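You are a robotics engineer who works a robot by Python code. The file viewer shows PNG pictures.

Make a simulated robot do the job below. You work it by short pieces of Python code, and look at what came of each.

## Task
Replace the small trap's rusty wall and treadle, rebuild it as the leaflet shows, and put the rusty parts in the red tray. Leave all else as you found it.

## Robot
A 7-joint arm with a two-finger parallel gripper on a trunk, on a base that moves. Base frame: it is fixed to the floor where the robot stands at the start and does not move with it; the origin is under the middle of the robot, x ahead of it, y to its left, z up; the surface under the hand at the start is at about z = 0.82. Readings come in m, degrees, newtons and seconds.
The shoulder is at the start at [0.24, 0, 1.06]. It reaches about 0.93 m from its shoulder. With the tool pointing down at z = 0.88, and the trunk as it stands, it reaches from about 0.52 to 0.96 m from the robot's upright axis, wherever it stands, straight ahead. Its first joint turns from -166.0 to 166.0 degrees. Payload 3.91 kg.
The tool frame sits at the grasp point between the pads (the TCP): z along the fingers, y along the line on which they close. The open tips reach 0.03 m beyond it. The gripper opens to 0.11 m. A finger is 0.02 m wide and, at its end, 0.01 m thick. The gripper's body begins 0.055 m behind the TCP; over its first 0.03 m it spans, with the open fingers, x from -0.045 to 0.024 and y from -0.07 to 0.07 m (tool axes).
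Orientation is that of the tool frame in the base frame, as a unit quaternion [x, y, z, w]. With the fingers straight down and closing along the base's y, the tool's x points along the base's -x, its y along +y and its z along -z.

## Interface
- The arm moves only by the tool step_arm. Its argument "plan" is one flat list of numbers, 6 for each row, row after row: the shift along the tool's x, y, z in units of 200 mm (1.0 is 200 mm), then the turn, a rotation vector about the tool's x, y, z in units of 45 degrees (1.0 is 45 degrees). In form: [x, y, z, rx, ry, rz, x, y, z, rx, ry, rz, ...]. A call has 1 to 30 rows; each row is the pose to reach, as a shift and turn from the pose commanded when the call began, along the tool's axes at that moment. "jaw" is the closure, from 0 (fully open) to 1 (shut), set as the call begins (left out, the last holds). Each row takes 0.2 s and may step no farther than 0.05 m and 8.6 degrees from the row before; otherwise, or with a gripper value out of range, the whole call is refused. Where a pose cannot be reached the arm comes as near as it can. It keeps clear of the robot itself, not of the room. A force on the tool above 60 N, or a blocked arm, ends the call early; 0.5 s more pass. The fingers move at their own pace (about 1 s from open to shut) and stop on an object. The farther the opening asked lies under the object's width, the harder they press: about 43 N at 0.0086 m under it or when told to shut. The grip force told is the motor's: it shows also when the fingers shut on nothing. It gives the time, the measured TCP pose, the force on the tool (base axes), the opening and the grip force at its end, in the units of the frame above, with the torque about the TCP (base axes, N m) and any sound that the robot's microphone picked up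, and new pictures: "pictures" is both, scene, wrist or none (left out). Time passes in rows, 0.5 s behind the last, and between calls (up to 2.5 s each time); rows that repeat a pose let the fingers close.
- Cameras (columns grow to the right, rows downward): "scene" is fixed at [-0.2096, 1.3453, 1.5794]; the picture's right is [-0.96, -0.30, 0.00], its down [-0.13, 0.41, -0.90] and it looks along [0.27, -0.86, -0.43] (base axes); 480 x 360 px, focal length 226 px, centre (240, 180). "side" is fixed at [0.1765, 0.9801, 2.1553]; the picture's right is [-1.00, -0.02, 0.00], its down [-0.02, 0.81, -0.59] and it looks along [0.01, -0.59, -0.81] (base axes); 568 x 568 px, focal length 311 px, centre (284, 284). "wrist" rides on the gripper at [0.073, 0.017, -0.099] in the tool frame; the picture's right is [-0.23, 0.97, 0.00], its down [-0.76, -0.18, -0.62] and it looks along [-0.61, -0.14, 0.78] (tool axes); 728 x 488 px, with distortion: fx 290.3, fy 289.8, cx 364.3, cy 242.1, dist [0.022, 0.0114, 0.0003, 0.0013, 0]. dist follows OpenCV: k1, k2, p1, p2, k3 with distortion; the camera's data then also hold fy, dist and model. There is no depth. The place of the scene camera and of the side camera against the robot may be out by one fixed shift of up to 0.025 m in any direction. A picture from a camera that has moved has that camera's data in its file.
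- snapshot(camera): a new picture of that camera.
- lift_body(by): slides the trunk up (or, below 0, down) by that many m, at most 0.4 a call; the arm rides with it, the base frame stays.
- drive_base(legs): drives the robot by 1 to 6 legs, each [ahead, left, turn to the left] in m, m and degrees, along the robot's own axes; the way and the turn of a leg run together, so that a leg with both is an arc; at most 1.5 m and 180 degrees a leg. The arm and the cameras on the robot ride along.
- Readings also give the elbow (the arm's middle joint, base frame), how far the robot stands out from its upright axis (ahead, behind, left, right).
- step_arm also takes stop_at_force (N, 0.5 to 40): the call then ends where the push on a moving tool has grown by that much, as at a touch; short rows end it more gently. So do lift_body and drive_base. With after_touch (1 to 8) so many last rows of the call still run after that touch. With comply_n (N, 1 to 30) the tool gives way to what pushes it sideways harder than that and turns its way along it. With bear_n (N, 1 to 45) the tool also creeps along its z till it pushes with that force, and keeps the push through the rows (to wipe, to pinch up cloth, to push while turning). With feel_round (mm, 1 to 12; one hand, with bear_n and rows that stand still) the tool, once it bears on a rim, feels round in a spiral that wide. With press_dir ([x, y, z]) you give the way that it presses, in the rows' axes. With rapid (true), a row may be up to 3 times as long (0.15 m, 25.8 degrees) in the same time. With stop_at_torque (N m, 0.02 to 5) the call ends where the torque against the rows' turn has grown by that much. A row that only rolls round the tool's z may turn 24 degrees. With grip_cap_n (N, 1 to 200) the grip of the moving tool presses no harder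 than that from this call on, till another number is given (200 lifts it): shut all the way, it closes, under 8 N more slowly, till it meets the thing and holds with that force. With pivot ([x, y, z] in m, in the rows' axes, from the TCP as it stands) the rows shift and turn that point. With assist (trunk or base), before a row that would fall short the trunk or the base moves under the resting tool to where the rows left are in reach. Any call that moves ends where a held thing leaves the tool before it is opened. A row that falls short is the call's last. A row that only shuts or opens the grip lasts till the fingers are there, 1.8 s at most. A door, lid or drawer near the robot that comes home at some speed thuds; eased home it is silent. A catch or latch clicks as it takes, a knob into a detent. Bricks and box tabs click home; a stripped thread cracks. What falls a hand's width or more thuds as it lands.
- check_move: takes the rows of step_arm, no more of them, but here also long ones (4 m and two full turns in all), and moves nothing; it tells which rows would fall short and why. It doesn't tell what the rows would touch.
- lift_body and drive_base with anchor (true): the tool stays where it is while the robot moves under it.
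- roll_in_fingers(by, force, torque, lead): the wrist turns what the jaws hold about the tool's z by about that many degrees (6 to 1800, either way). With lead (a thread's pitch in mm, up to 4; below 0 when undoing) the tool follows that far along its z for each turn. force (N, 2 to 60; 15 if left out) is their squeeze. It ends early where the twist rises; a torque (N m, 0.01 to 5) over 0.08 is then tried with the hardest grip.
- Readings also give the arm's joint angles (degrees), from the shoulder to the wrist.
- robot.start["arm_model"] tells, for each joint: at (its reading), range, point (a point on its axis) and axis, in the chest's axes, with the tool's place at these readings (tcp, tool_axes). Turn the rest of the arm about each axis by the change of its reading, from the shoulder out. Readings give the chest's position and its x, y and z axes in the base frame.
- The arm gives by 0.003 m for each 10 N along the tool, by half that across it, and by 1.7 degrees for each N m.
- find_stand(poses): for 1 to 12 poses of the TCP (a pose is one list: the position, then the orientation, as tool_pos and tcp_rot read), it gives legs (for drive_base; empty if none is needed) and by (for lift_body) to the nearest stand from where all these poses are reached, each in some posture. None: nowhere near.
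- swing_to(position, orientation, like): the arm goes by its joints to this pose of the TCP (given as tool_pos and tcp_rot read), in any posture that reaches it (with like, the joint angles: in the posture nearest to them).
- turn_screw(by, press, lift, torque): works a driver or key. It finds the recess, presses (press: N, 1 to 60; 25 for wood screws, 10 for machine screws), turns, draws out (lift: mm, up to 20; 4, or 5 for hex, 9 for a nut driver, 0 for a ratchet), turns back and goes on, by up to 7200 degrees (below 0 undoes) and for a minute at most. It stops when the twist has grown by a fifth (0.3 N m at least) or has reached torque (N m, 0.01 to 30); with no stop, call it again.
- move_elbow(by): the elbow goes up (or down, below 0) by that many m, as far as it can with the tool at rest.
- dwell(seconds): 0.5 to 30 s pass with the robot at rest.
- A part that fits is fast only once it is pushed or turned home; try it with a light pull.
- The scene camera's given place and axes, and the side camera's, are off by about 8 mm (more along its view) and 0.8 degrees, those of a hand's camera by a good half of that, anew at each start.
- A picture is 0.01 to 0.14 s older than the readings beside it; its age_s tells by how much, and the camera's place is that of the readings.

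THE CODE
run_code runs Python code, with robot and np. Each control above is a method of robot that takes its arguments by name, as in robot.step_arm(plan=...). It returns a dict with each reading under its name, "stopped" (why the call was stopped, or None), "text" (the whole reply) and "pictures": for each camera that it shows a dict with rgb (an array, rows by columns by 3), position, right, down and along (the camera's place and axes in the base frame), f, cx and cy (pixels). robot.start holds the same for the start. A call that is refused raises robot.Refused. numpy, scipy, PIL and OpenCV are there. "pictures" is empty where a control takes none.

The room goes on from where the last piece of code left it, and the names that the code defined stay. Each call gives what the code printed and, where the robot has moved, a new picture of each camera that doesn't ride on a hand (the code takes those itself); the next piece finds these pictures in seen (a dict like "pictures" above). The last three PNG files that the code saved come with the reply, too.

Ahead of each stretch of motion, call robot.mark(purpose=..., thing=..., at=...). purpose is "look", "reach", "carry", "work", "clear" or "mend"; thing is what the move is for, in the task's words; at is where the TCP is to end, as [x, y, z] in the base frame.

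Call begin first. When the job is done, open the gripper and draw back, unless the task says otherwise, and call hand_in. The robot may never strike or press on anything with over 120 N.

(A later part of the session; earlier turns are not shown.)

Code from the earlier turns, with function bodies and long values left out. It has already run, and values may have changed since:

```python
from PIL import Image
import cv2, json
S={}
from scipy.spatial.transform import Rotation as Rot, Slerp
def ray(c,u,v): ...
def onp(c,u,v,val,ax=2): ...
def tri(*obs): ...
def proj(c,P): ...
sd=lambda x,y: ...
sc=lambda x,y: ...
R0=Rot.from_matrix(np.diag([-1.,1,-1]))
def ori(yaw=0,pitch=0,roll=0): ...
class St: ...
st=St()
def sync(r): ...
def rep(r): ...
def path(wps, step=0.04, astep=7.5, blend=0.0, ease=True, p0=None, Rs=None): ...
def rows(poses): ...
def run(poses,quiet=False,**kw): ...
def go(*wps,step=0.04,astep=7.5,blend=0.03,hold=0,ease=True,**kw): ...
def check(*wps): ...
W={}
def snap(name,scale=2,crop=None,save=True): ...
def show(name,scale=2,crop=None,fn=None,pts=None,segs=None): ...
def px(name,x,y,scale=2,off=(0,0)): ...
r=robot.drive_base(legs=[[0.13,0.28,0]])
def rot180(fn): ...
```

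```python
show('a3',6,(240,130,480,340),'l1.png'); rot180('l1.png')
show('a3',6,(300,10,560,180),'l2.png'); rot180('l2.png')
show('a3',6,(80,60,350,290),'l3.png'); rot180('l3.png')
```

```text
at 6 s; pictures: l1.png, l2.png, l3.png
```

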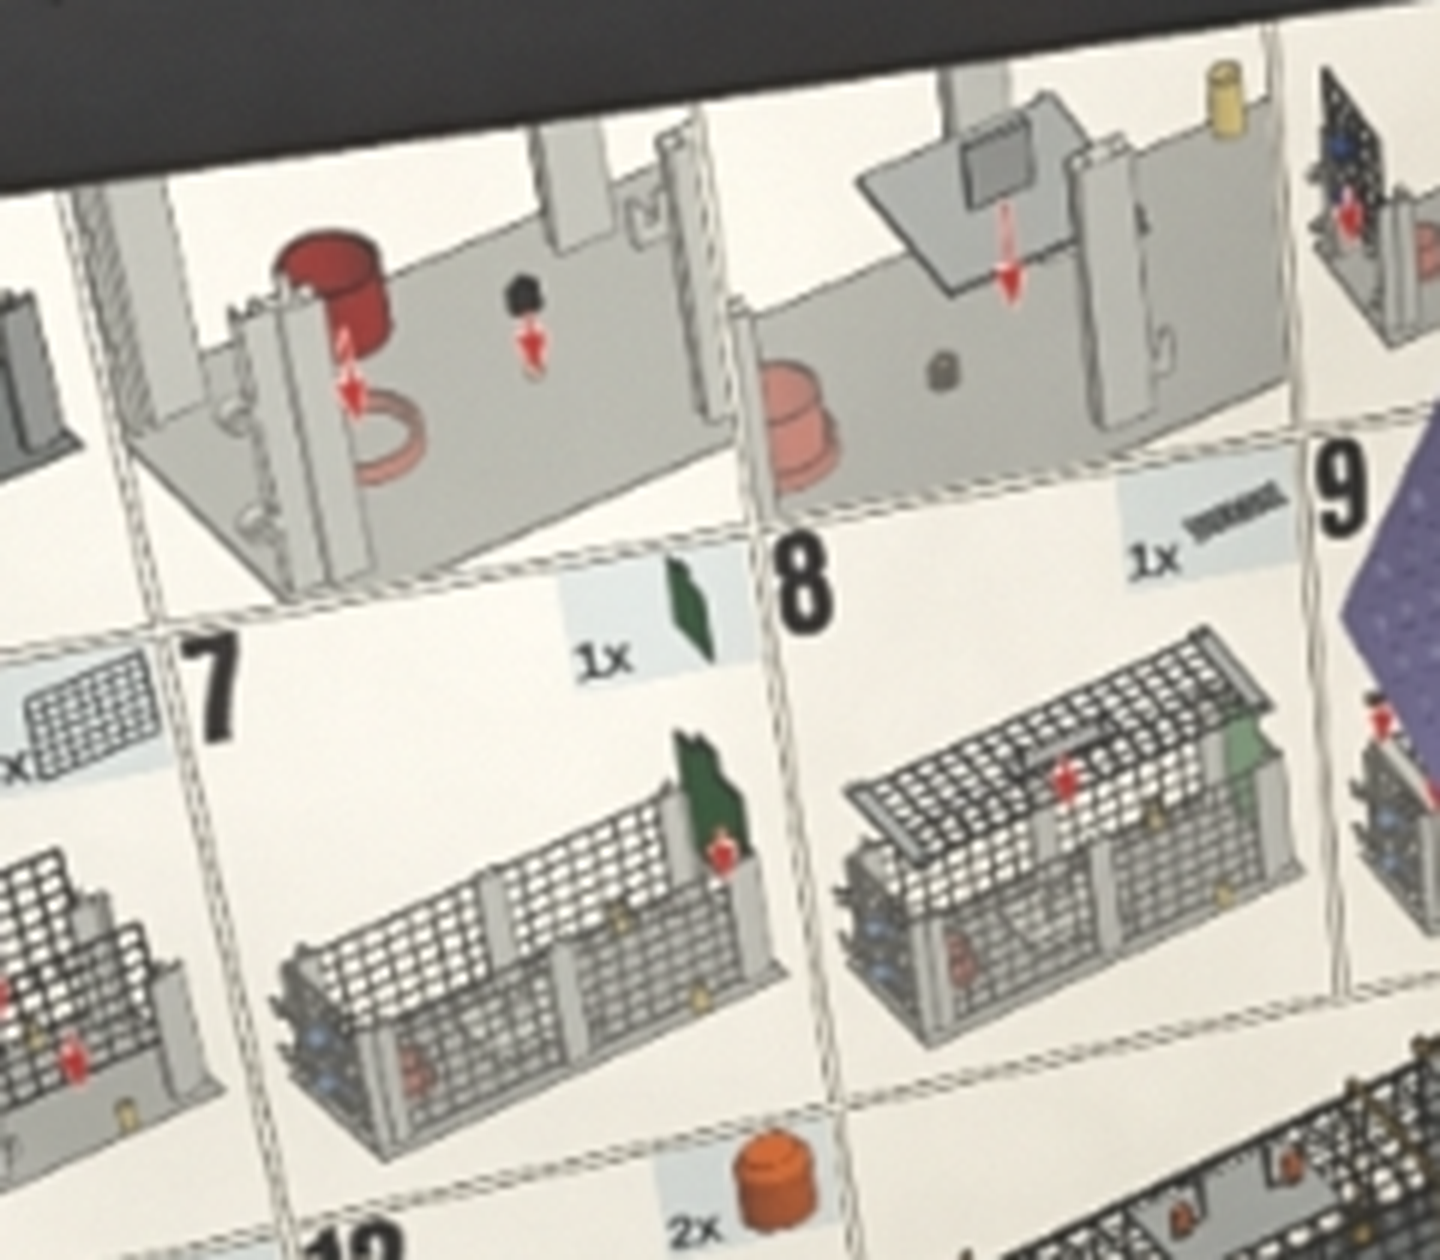

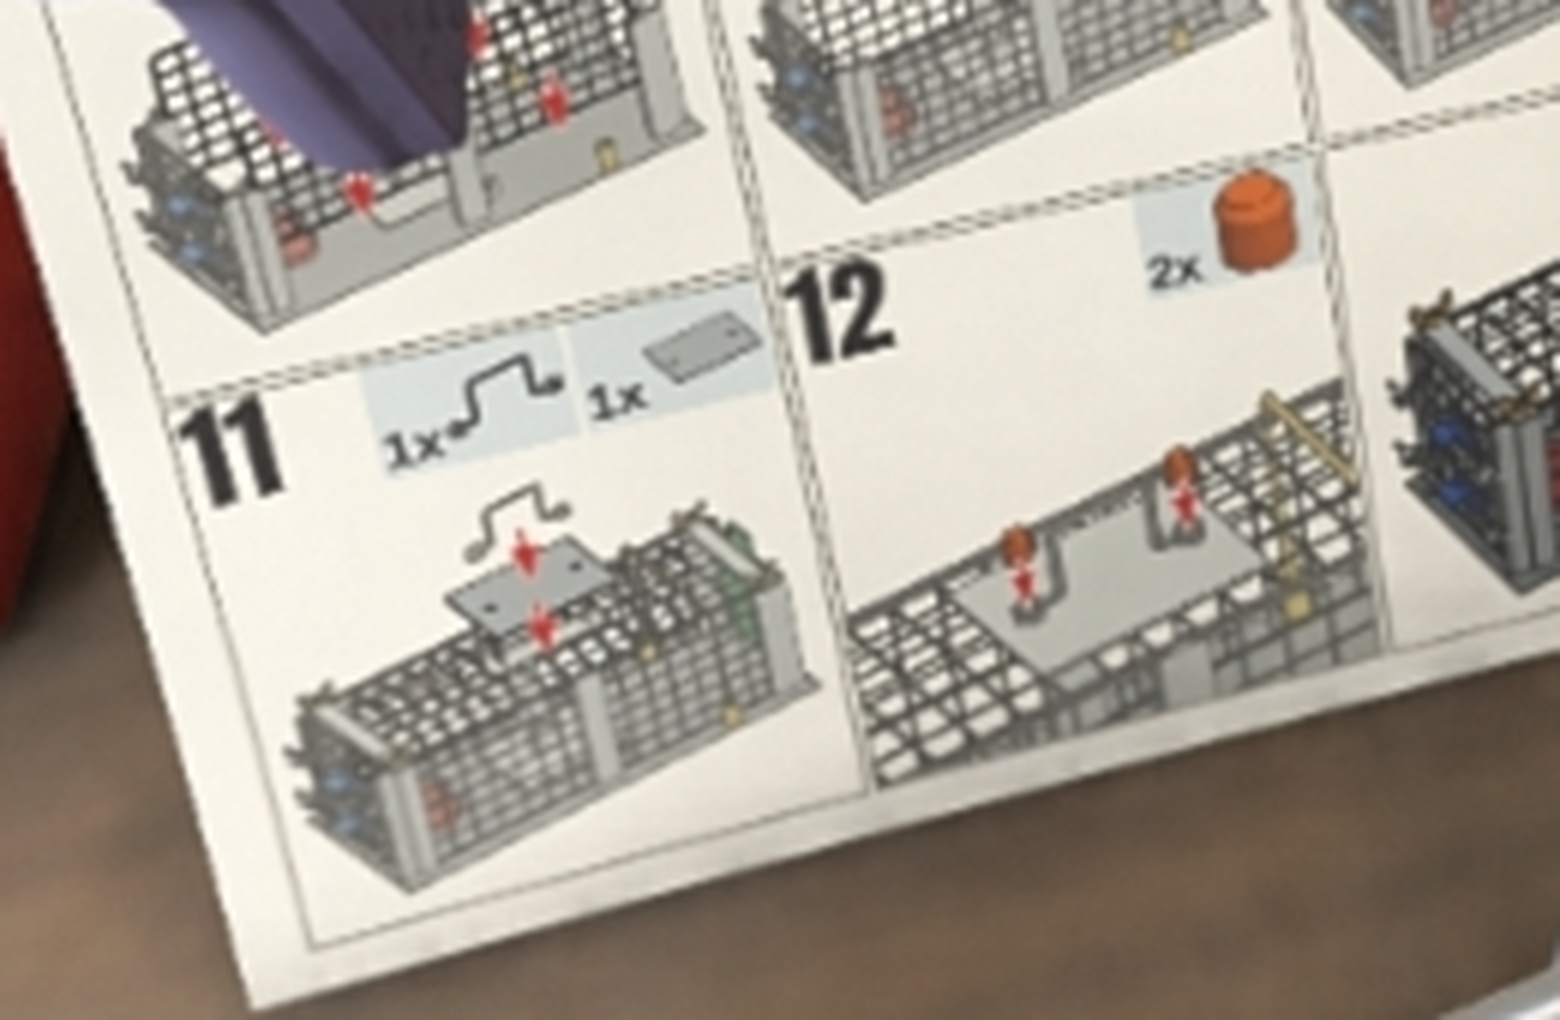

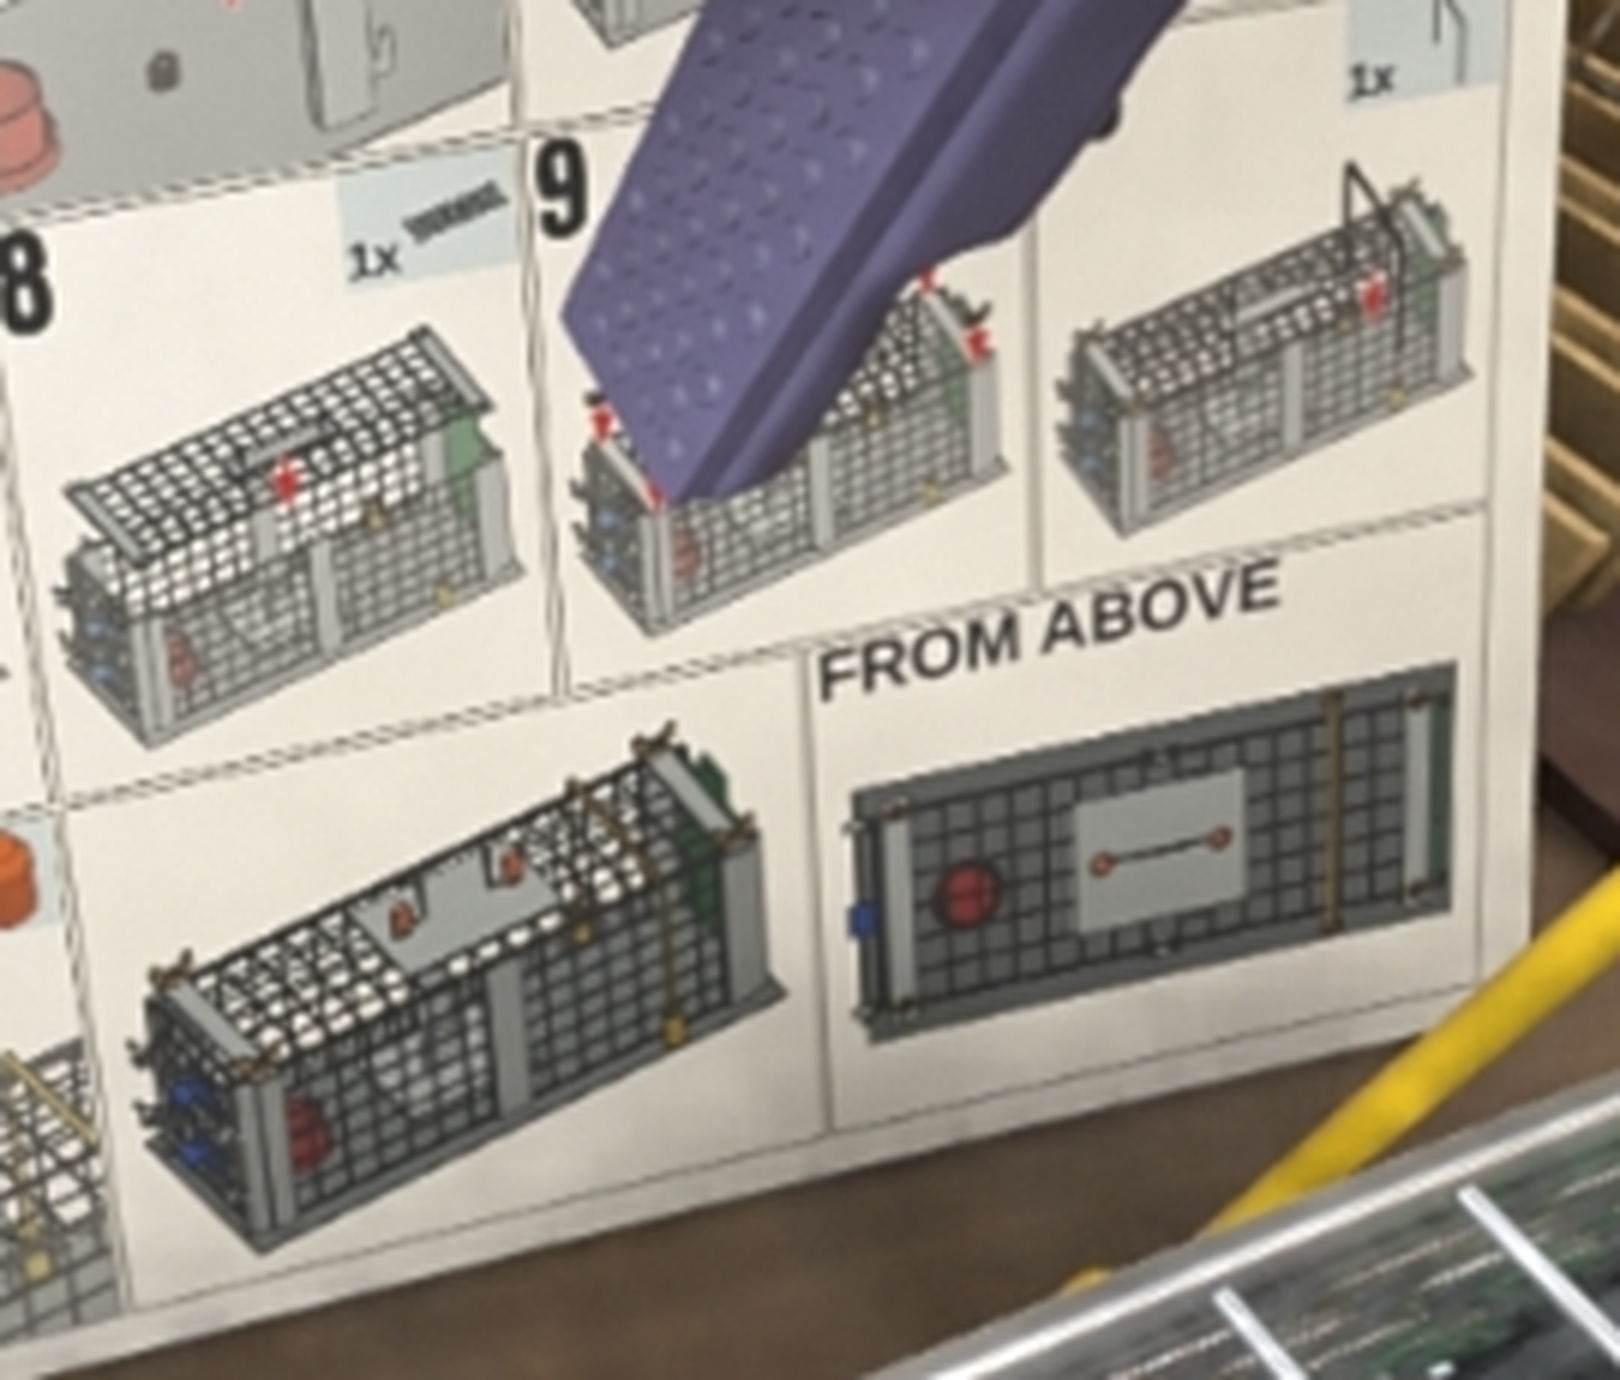

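```python
robot.mark(purpose='look',thing='small trap',at=[0.73,0.48,1.09])
go(([0.73,0.48,1.09],ori(0,-10)))
snap('b1',2.5)
```

```text
t 7.9 pos [0.7294, 0.48, 1.0911] ypr [-0.1 -9.8 -0.4] F [0.4, 0.1, -0.3] T [0.01, -0.01, 0.0] open 0.1098 grip 0.1 stopped None
   joints [29.4, 109.4, -69.8, 103.4, -55.8, 105.6, -96.7] elbow [0.6776, 0.1429, 1.1906] base [0.1269, 0.2772, 0.1] chest z 1.0602
   >> joints allow a turn about the tool's z of: [270.0, -80.0]
at 8 s; pictures: scene, side, b1.png
```

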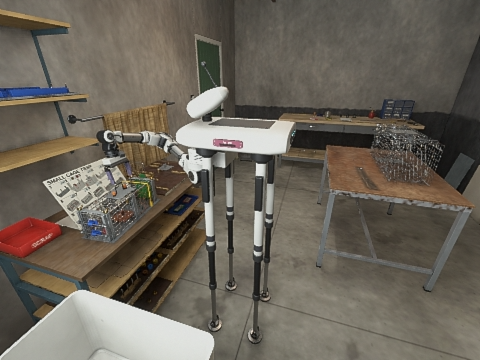

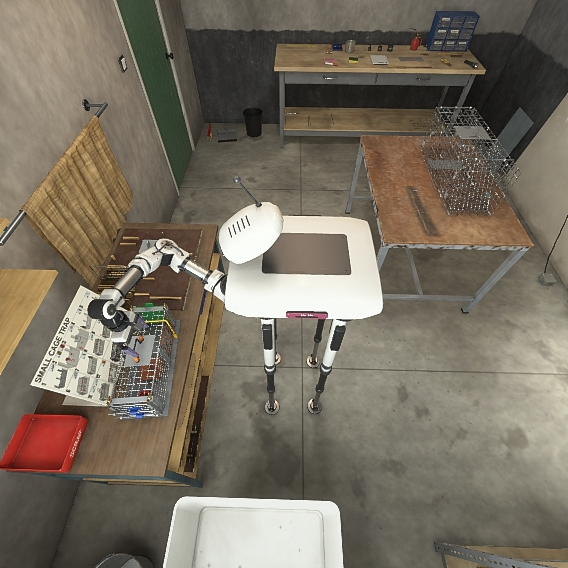

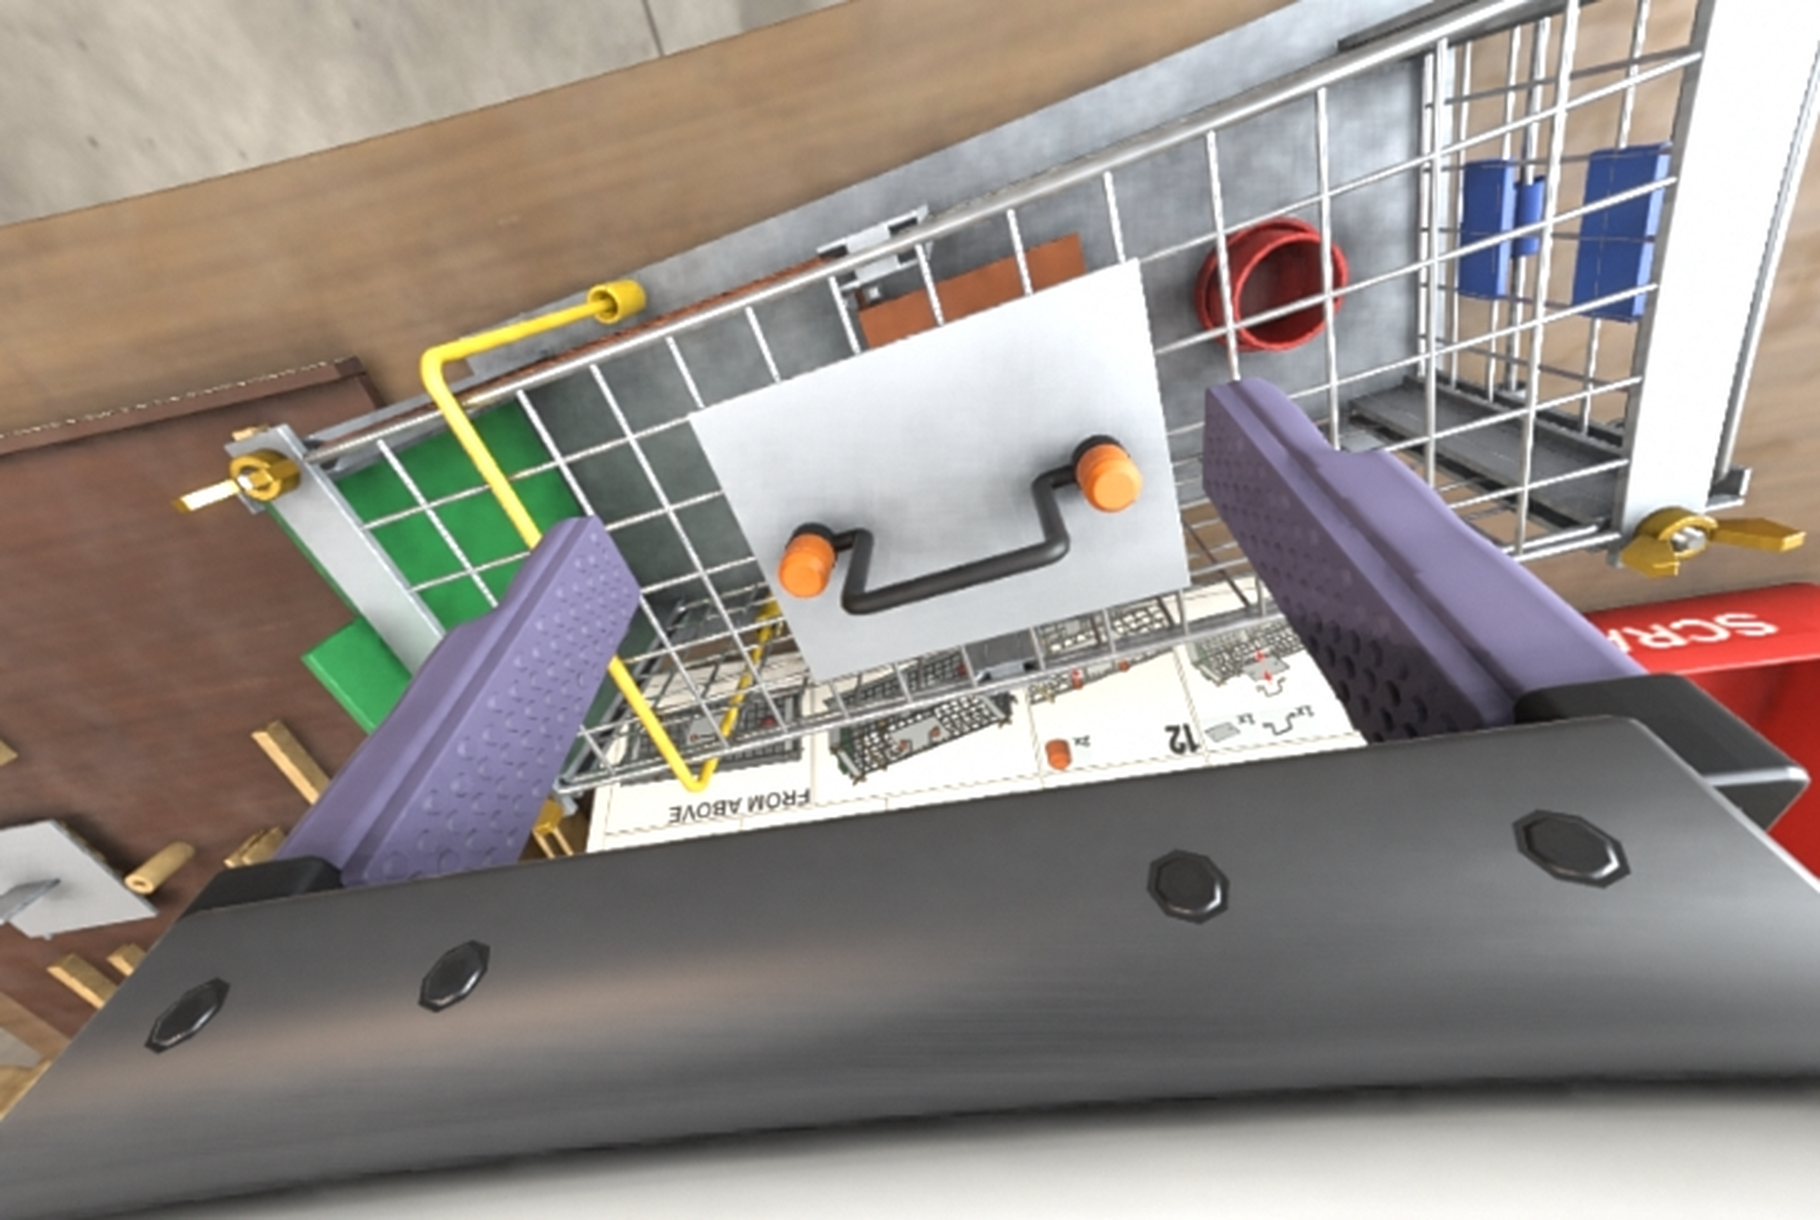

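```python
def a3(x,y): return px('a3',1455-x,975-y)
b1=lambda x,y:px('b1',x,y,2.5)
print('bail far corner',tri(a3(1318,690),b1(700,787)))
print('plate corner',tri(a3(1278,923),b1(817,682)))
for n,a,z in [('bail near',(430,360),.965),('sock',(610,302),.83),('nut1',(248,483),.96),('nut3',(1688,540),.96),('h1',(853,603),.98),('h2',(1057,548),.98)]: print(n,onp(*b1(*a),z))
print('tube1',tri(px('a1',561,351),px('a2',28,294)),tri(px('a1',561,351),b1(141,882)))
print('tube2',onp(*px('a1',638,461),0.835))
print('newwall corner',tri(px('a1',796,433),px('a2',205,396)))
print('cleat',tri(px('a1',703,180),px('a2',52,60)))
def q(R): return list(R.as_quat())
P=[[1.085,-0.17,0.97]+q(ori(0)),[1.0,-0.27,0.86]+q(ori(-90)),[1.08,0.0,1.12]+q(ori(0)),[0.85,0.65,0.99]+q(ori(0)),[0.72,0.25,0.99]+q(ori(0)),[0.78,0.48,0.86]+q(ori(-90)),[0.8,-0.05,0.86]+q(ori(-90)),[0.72,0.35,1.12]+q(ori(-90))]
print(robot.find_stand(poses=[[float(x) for x in p] for p in P])['text'])
```

```text
bail far corner (array([0.8481, 0.3639, 0.9879]), [0.0018, 0.0018])
plate corner (array([0.8074, 0.4245, 0.9913]), [0.0013, 0.0013])
bail near [0.6813 0.3285 0.965 ]
sock [0.6796 0.3314 0.83  ]
nut1 [0.7062 0.2384 0.96  ]
nut3 [0.8289 0.7151 0.96  ]
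h1 [0.786  0.4413 0.98  ]
h2 [0.7795 0.5128 0.98  ]
tube1 (array([ 0.9518, -0.1157,  0.8624]), [0.0015, 0.0015]) (array([ 0.9512, -0.1145,  0.8685]), [0.0024, 0.0024])
tube2 [ 1.1618 -0.1298  0.835 ]
newwall corner (array([0.9515, 0.0498, 0.9798]), [0.0001, 0.0001])
cleat (array([0.8627, 0.0213, 0.842 ]), [0.0002, 0.0002])
legs: [[0.15, -0.225, 0.0]]
by: 0.1
at 8 s; pictures: scene, side
```

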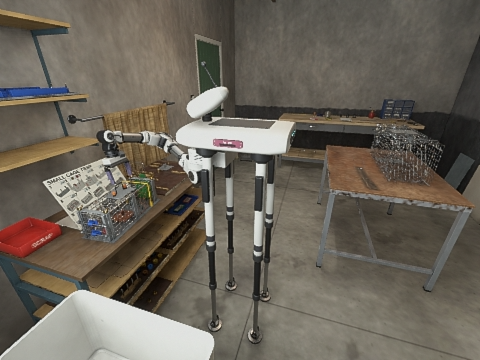

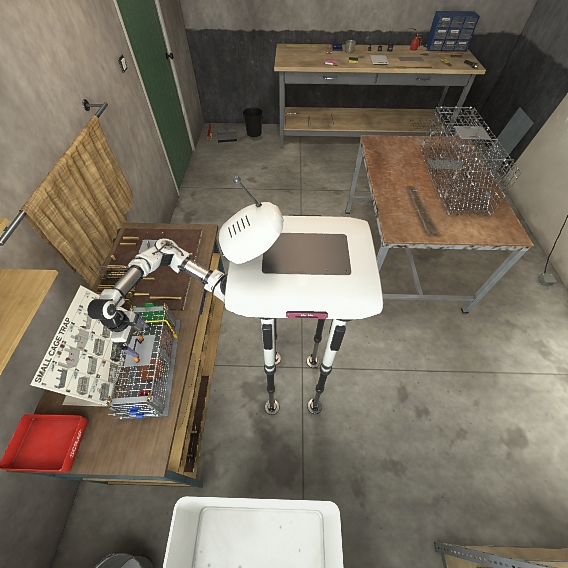

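```python
robot.mark(purpose='reach',thing='yellow bail',at=[0.745,0.35,1.085])
go(([0.745,0.35,1.085],ori(5,0)))
snap('b2',2.5)
```

```text
t 9.2 pos [0.7444, 0.3488, 1.0869] ypr [ 5.2 -0.1  0.1] F [0.4, -0.6, 1.1] T [0.0, 0.04, -0.02] open 0.1098 grip 0.0 stopped None
   joints [51.8, 106.8, -63.8, 115.0, -62.8, 105.1, -114.2] elbow [0.6032, 0.0345, 1.1812] base [0.1269, 0.2772, 0.1] chest z 1.0602
   >> joints allow a turn about the tool's z of: [290.0, -60.0]
at 9 s; pictures: scene, side, b2.png
```

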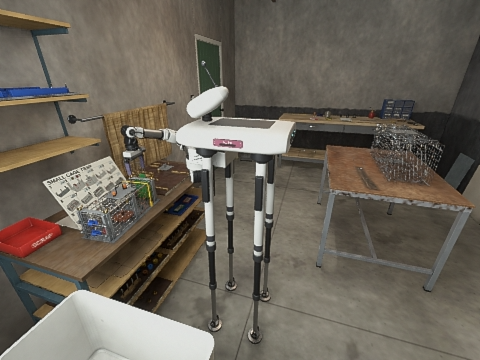

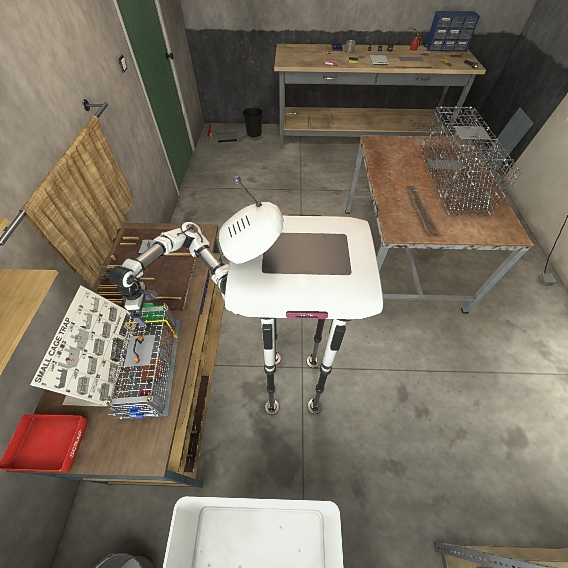

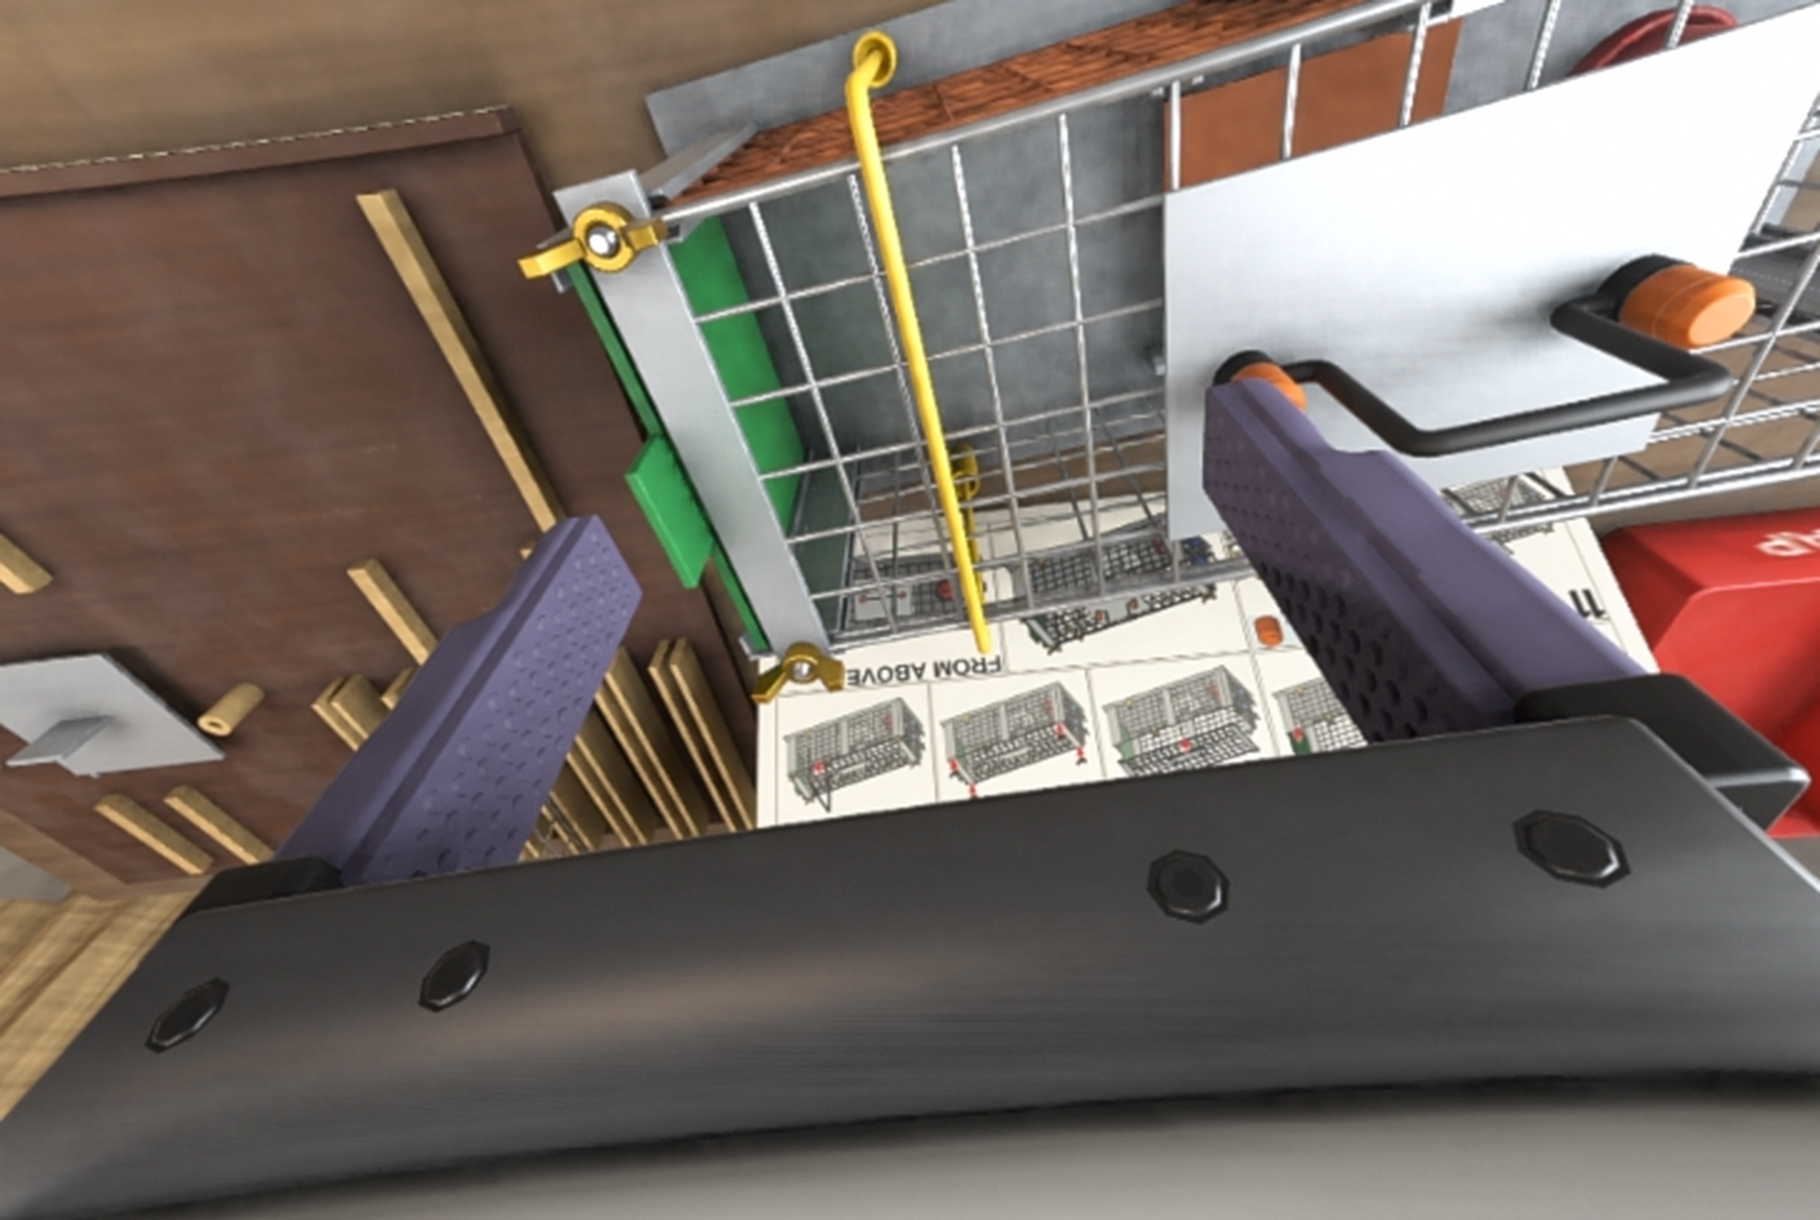

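```python
W['a0']=S['wrist']; W['a0']['tcp']=np.array(robot.start['tool_pos']); W['a0']['q']=np.array(robot.start['tcp_rot'])
for n,c in W.items():
    R=Rot.from_quat(c['q']); 
    print(n,R.inv().apply(c['position']-c['tcp']),R.inv().apply(np.array([c['right'],c['down'],c['along']])).ravel())
show('b2',10,(200,180,290,260),'f1.png'); show('b2',10,(460,135,550,215),'f2.png')
show('b2',10,(195,55,285,125),'f3.png')
```

```text
a1 [ 0.0731  0.0164 -0.0983] [-0.2275  0.9737  0.0019 -0.7606 -0.1765 -0.6247 -0.6081 -0.1436  0.7808]
a2 [ 0.0718  0.0152 -0.0995] [-0.2256  0.9743 -0.0012 -0.7612 -0.177  -0.6238 -0.608  -0.1399  0.7816]
a3 [ 0.0722  0.017  -0.0976] [-0.2277  0.9737  0.0003 -0.7634 -0.1783 -0.6208 -0.6045 -0.1415  0.784 ]
b1 [ 0.073   0.0172 -0.0981] [-0.226   0.9742  0.0001 -0.7623 -0.1768 -0.6227 -0.6065 -0.1408  0.7824]
b2 [ 0.0718  0.0156 -0.0971] [-0.2276  0.9737 -0.0002 -0.7605 -0.1778 -0.6244 -0.6081 -0.1419  0.781 ]
a0 [ 0.0737  0.0168 -0.1007] [-0.2283  0.9735 -0.0039 -0.7601 -0.1808 -0.6243 -0.6086 -0.1396  0.7812]
at 9 s; pictures: f1.png, f2.png, f3.png
```

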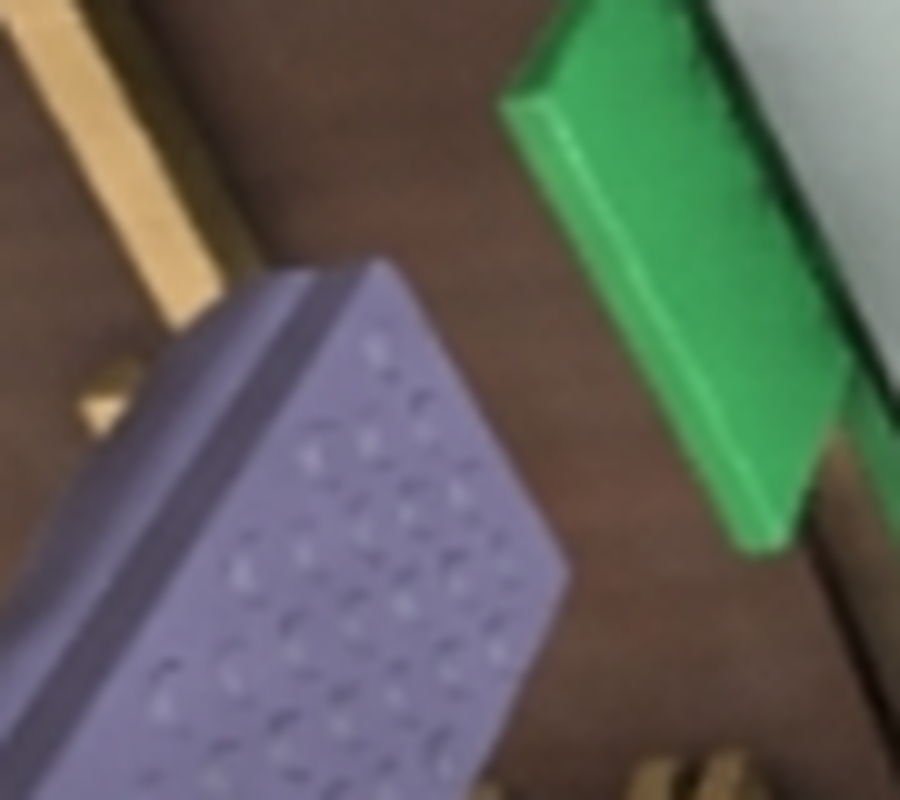

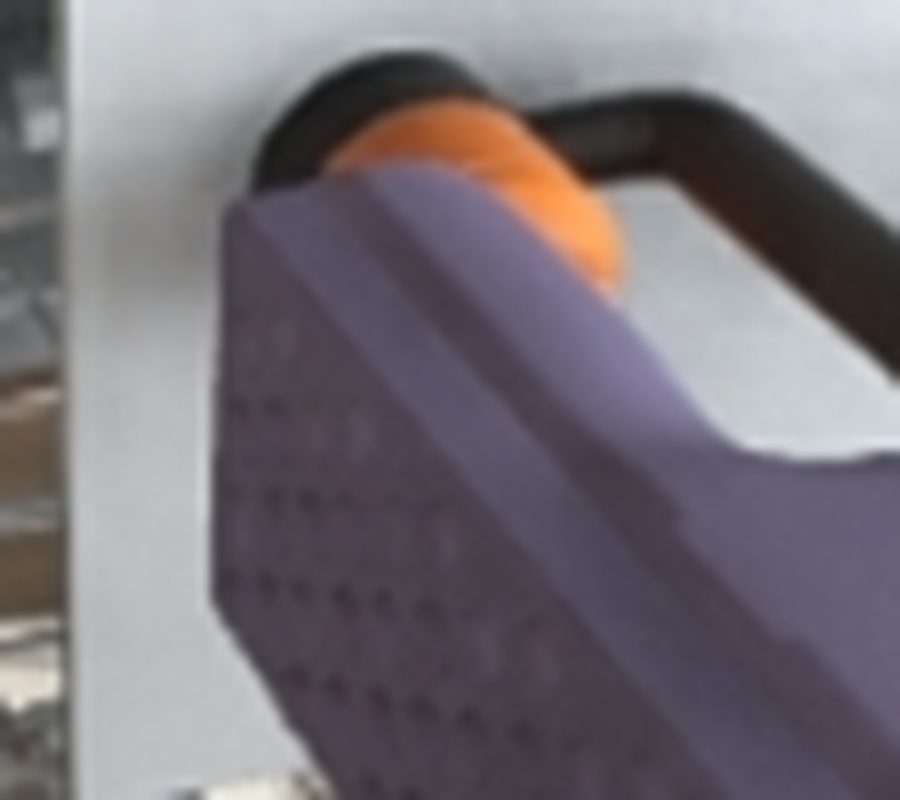

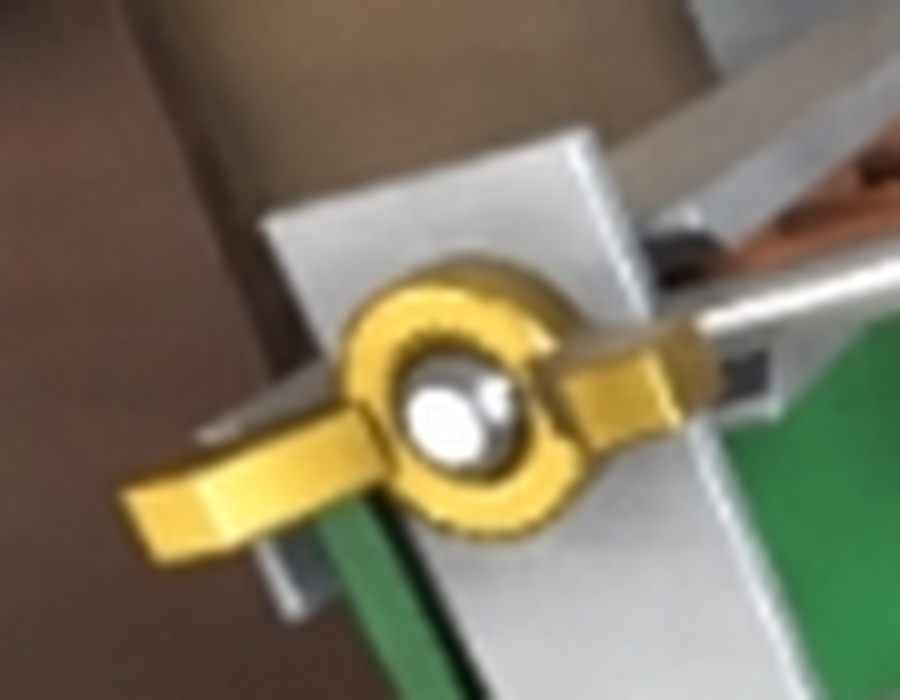

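```python
r=robot.snapshot(camera='wrist'); print(r.keys()); print(r['text']); c=r['pictures']['wrist']; print(c['position'],W['b2']['position'],c['along'],W['b2']['along'])
print(st.p,st.r['tool_pos'])
ct={'position':np.array([0.0726,0.0165,-0.0988]),'right':np.array([-0.2272,0.9738,-0.0004]),'down':np.array([-0.7613,-0.1779,-0.6235]),'along':np.array([-0.6073,-0.1413,0.7818])}
for k in ['f','fy','cx','cy','dist']: ct[k]=c[k]
FT=[(200+388/10-.5,180+257/10-.5),(200+571/10-.5,180+574/10-.5),(460+229/10-.5,135+203/10-.5),(460+211/10-.5,135+597/10-.5)]
for u,v in FT: print(onp(ct,u,v,0.03), onp(ct,u,v,np.sign(u-364)*0.0549,1))
```

```text
dict_keys(['stopped', 'text', 'taken', 'pictures'])
taken
[0.6717 0.3577 1.1842] [0.6717 0.3577 1.1842] [ 0.6168 -0.0852 -0.7825] [ 0.6168 -0.0852 -0.7825]
[0.745 0.35  1.085] [0.7444, 0.3488, 1.0869]
[ 0.0109 -0.0643  0.03  ] [ 0.0181 -0.0549  0.015 ]
[-0.0101 -0.0645  0.03  ] [-0.0003 -0.0549  0.0147]
[0.0099 0.0571 0.03  ] [0.0133 0.0549 0.0231]
[-0.0108  0.0567  0.03  ] [-0.0071  0.0549  0.0243]
at 9 s; pictures: none, as the robot has not moved
```

```python
from scipy.optimize import least_squares
from scipy.sparse import lil_matrix
K=np.array([[290.3,0,364.3],[0,289.8,242.1],[0,0,1]]); D=np.array(W['b2']['dist'])
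gm=np.ones((488,728),np.uint8)*255
cv2.fillPoly(gm,[np.array([(0,488),(0,465),(70,355),(88,340),(108,338),(172,245),(222,200),(243,200),(262,238),(215,338),(535,290),(476,198),(476,148),(508,145),(560,175),(645,265),(680,265),(728,305),(728,488)],np.int32)],0)
def Rc(c):
    M=np.array([c['right'],c['down'],c['along']]).T; U,_,Vt=np.linalg.svd(M); return U@Vt
sift=cv2.SIFT_create(nfeatures=4000,contrastThreshold=0.015)
def feats(n):
    g=cv2.cvtColor(W[n]['rgb'],cv2.COLOR_RGB2GRAY)
    return sift.detectAndCompute(g,gm)
def match(n1,n2,thr=0.006):
    k1,d1=feats(n1);k2,d2=feats(n2)
    ms=cv2.BFMatcher().knnMatch(d1,d2,k=2);out=[]
    for m,m2 in ms:
        if m.distance<0.75*m2.distance:
            a=np.array(k1[m.queryIdx].pt)-.25;b=np.array(k2[m.trainIdx].pt)-.25
            p,e=tri((W[n1],*a),(W[n2],*b))
            if max(e)<thr and 0.78<p[2]<1.1 and 0.6<p[0]<1.25: out.append(([(n1,*a),(n2,*b)],p))
    return out
names=['a0','a1','a2','a3','b1','b2']
TR=[]
for i,a in enumerate(names):
    for b in names[i+1:]:
        m=match(a,b); print(a,b,len(m)); TR+=m
```

```text
a0 a1 15
a0 a2 0
a0 a3 0
a0 b1 1
a0 b2 2
a1 a2 115
a1 a3 49
a1 b1 6
a1 b2 32
a2 a3 246
a2 b1 14
a2 b2 72
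a3 b1 35
a3 b2 55
b1 b2 30
at 9 s; pictures: none, as the robot has not moved
```

```python
def und(u,v): return cv2.undistortPoints(np.array([[[u,v]]],float),K,D)[0,0]
def BA(names,TR,sp=0.0007,sr=0.1,prior=(0.008,0.6),fing=None,verbose=True,sig=0.4):
    idx={n:i for i,n in enumerate(names)}; nv=len(names)
    ov=[];op=[];uv=[];wt=[]
    for j,t in enumerate(TR):
        for n,u,v in t[0]: ov.append(idx[n]);op.append(j);uv.append(und(u,v));wt.append(t[2] if len(t)>2 else 1.)
    ov=np.array(ov);op=np.array(op);uv=np.array(uv);wt=np.array(wt)
    C0=np.array([W[n].get('p0',W[n]['position']) for n in names]); RR=np.array([W[n].get('R0',Rc(W[n])) for n in names])
    X=np.array([t[1] for t in TR],float); th=np.zeros(6+6*nv)
    def cams(th):
        dR=Rot.from_rotvec(th[3:6]).as_matrix(); pv=th[6:].reshape(nv,6)
        Rv=Rot.from_rotvec(pv[:,3:]).as_matrix()@RR
        # pose noise turns about the TCP
        lever=RR@CAMLEV
        C=C0+pv[:,:3]+(Rv@CAMLEV-lever)+Rv@th[:3]
        return C,Rv@dR
    def res(th,X):
        C,R=cams(th); Y=np.einsum('nji,nj->ni',R[ov],X[op]-C[ov])
        return (Y[:,:2]/Y[:,2:]-uv)*290/sig*wt[:,None]
    pw=np.r_[[1/prior[0]]*3,[1/np.radians(prior[1])]*3,np.tile([1/sp]*3+[1/np.radians(sr)]*3,nv)]
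    for it in range(25):
        r=res(th,X); w=1/np.sqrt(1+(r**2).sum(1)/4)
        Jt=np.stack([(res(th+np.eye(len(th))[k]*1e-6,X)-r)/1e-6 for k in range(len(th))],-1)*w[:,None,None]
        Jx=np.stack([(res(th,X+np.eye(3)[k]*1e-6)-r)/1e-6 for k in range(3)],-1)*w[:,None,None]
        rw=r*w[:,None]
        A=np.einsum('nia,nib->ab',Jt,Jt)+np.diag(pw**2); g=np.einsum('nia,ni->a',Jt,rw)+pw**2*th
        if fing is not None:
            f0=fing(th); Jf=np.stack([(fing(th+np.eye(len(th))[k]*1e-6)-f0)/1e-6 for k in range(len(th))],-1); A+=Jf.T@Jf; g+=Jf.T@f0
        V=np.zeros((len(X),3,3));np.add.at(V,op,np.einsum('nia,nib->nab',Jx,Jx)); V+=np.eye(3)*1e2
        Wm=np.zeros((len(X),len(th),3));np.add.at(Wm,op,np.einsum('nia,nib->nab',Jt,Jx))
        gx=np.zeros((len(X),3));np.add.at(gx,op,np.einsum('nia,ni->na',Jx,rw))
        Vi=np.linalg.inv(V); WV=Wm@Vi
        Sx=A-np.einsum('nab,ncb->ac',WV,Wm); gs=g-np.einsum('nab,nb->a',WV,gx)
        d=-np.linalg.solve(Sx,gs); dX=-np.einsum('nab,nb->na',Vi,gx+np.einsum('nab,a->nb',Wm,d))
        th+=d;X+=dX
    r=res(th,X)*sig/wt[:,None]; cov=np.linalg.inv(Sx)
    if verbose:
        print('median px',np.median(np.linalg.norm(r,axis=1)))
        print('mount shift (tool axes, mm)',RCT@th[:3]*1000,'+-',np.sqrt(np.diag(RCT@cov[:3,:3]@RCT.T))*1000)
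        print('mount turn (cam axes, deg)',np.degrees(th[3:6]),'+-',np.degrees(np.sqrt(np.diag(cov)[3:6])))
        if verbose>1 or nv<10:
          for n in names: p=th[6+6*idx[n]:12+6*idx[n]]; print(n,np.round(p[:3]*1000,1),np.round(np.degrees(p[3:]),2))
    return th,X,cams(th),r
RCT=Rc(ct); CAMLEV=RCT.T@ct['position']
th,X,cm,r=BA(names,TR)
def ctool(th):
    c=dict(ct); R=RCT@Rot.from_rotvec(th[3:6]).as_matrix(); c['position']=ct['position']+RCT@th[:3]; c['right'],c['down'],c['along']=R.T; return c
c2=ctool(th)
for u,v in FT: print(onp(c2,u,v,0.03), onp(c2,u,v,np.sign(u-364)*0.0549,1))
```

```text
median px 0.09666492710443272
mount shift (tool axes, mm) [-5.7317 12.0045  6.4059] +- [1.641  3.3177 1.5622]
mount turn (cam axes, deg) [-0.1562  0.5461 -0.1944] +- [0.2733 0.1017 0.1008]
a0 [ 0.2 -0.6 -0.5] [ 0.01  0.03 -0.06]
a1 [0.3 0.5 0.7] [-0.06  0.07 -0.03]
a2 [-0.2  0.1 -0.3] [ 0.04 -0.23 -0.03]
a3 [ 0.3 -0.8 -0. ] [0.   0.32 0.07]
b1 [0.5 0.4 0.5] [-0.01  0.02 -0.09]
b2 [-1.1  0.4 -0.4] [ 0.05 -0.22  0.14]
[ 0.0072 -0.0471  0.03  ] [ 0.001  -0.0549  0.0426]
[-0.0129 -0.0472  0.03  ] [-0.021  -0.0549  0.0425]
[0.007  0.0683 0.03  ] [ 0.0271  0.0549 -0.0111]
[-0.0128  0.0681  0.03  ] [ 0.0137  0.0549 -0.0107]
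at 9 s; pictures: none, as the robot has not moved
```

```python
FTu=np.array([np.r_[und(u,v),1] for u,v in FT])
def fing(th,ret=False):
    R=RCT@Rot.from_rotvec(th[3:6]).as_matrix(); o=ct['position']+RCT@th[:3]
    d=FTu@R.T; d=d/d[:,2:]
    gap=(d[2:,1].mean()-d[:2,1].mean()); L=0.1098/gap
    P=o+d*L
    if ret: return P
    return np.array([P[:,0].mean()/0.001,P[:,1].mean()/0.0004,(P[0,2]-0.028)/0.004,(P[:2,0].mean()-P[2:,0].mean())/0.0003,(P[0,1]-P[1,1]+P[2,1]-P[3,1])/0.0006])
th,X,cm,r=BA(names,TR,fing=fing,sr=0.15)
print(fing(th,True))
CAL=th[:6].copy()
def setcam(n,C=None,R=None):
    c=W[n]
    if 'p0' not in c: c['p0']=np.array(c['position']); c['R0']=Rc(c)
    if C is None: C=c['p0']+c['R0']@CAL[:3]; R=c['R0']@Rot.from_rotvec(CAL[3:]).as_matrix()
    c['position']=C; c['right'],c['down'],c['along']=R.T
for i,n in enumerate(names): setcam(n,cm[0][i],cm[1][i])
b2=lambda x,y:px('b2',x,y,2.5)
print('nut1 stud',tri(b1(248,484),b2(602,243)))
print('nut2 stud',tri(px('a1',1424,172),b2(802,672),px('a2',578,8)))
print('near socket',tri(b1(607,302),b2(874,60)))
print('plate c1',tri(b1(690,414),b2(1167,194)))
print('plate c2',tri(b1(817,682),b2(1170,539),a3(1278,923)))
print('plate c3',tri(b1(1189,585),b2(1645,446)))
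print('tube1',tri(px('a1',561,351),px('a2',28,294),b1(141,882),b2(216,722)))
print('base corner',tri(px('a0',1340,106),b2(646,96)))
print('board corner',tri(px('a0',1210,145),b2(507,106),b1(354,357)))
print('cleat',tri(px('a1',703,180),px('a2',52,60),b2(364,568)))
```

```text
median px 0.10041816921842774
mount shift (tool axes, mm) [-6.2121  0.5003  8.3799] +- [0.8582 0.5201 1.4711]
mount turn (cam axes, deg) [-0.0706  0.6109 -0.2268] +- [0.2308 0.1151 0.0903]
a0 [ 0.2 -0.7 -0.4] [-0.01  0.07 -0.14]
a1 [0.6 0.7 0.8] [-0.1   0.13 -0.06]
a2 [-0.5  0.3 -0.6] [ 0.07 -0.27 -0.03]
a3 [ 0.7 -0.8  0.2] [0.05 0.49 0.12]
b1 [0.9 0.4 0.6] [-0.03 -0.05 -0.06]
b2 [-2.   0.1 -0.6] [ 0.08 -0.36  0.18]
[[ 0.0096 -0.0548  0.0262]
 [-0.0094 -0.0549  0.0262]
 [ 0.0095  0.055   0.0262]
 [-0.0093  0.0549  0.0262]]
nut1 stud (array([0.7081, 0.2842, 0.9899]), [0.0009, 0.0009])
nut2 stud (array([0.8507, 0.2989, 0.9874]), [0.0003, 0.0003, 0.0004])
near socket (array([0.6869, 0.3467, 0.85  ]), [0.0002, 0.0002])
plate c1 (array([0.7167, 0.4159, 0.9798]), [0.0007, 0.0007])
plate c2 (array([0.8155, 0.4257, 0.9817]), [0.0007, 0.0012, 0.0013])
plate c3 (array([0.8003, 0.554 , 0.983 ]), [0.001, 0.001])
tube1 (array([ 0.9665, -0.1131,  0.8554]), [0.001, 0.001, 0.0009, 0.0007])
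base corner (array([0.688 , 0.2553, 0.8229]), [0.0003, 0.0003])
board corner (array([0.6858, 0.2052, 0.8306]), [0.0012, 0.0015, 0.0015])
cleat (array([0.8768, 0.0243, 0.835 ]), [0.0022, 0.0007, 0.0019])
at 9 s; pictures: none, as the robot has not moved
```

```python
def plane_from_line(n,a,b,scale=2.5,off=(0,0)):
    o,d1=ray(*px(n,*a,scale,off));_,d2=ray(*px(n,*b,scale,off)); nn=np.cross(d1,d2); nn/=np.linalg.norm(nn); return nn,nn@o
def line2(*pls,x=(0.70,0.85),ax=0):
    out=[]
    for xv in x:
        A=[p[0] for p in pls]+[np.eye(3)[ax]*10]; b=[p[1] for p in pls]+[xv*10]
        out.append(np.linalg.lstsq(np.array(A),np.array(b),rcond=None)[0])
    return out
print('crossbar',line2(plane_from_line('b1',(447,405),(668,741)),plane_from_line('b2',(866,140),(977,620))))
print('corners',tri(b1(432,358),b2(858,82)),tri(b1(700,785),b2(985,646),a3(1318,692)))
print('mesh',tri(b1(595,366),b2(955,147)),tri(b1(631,437),b2(968,252)))
show('a1',8,(255,140,345,245),'f1.png')
show('b2',6,(300,0,420,270),'f2.png')
show('b1',8,(160,100,280,170),'f3.png')
```

```text
crossbar [array([0.7   , 0.348 , 0.9819]), array([0.85  , 0.3634, 0.9779])]
corners (array([0.6868, 0.3472, 0.9767]), [0.001, 0.001]) (array([0.8573, 0.3647, 0.9771]), [0.0005, 0.0007, 0.0006])
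mesh (array([0.7048, 0.3695, 0.9306]), [0.0013, 0.0013]) (array([0.7318, 0.3712, 0.9302]), [0.0021, 0.0021])
at 9 s; pictures: f1.png, f2.png, f3.png
```

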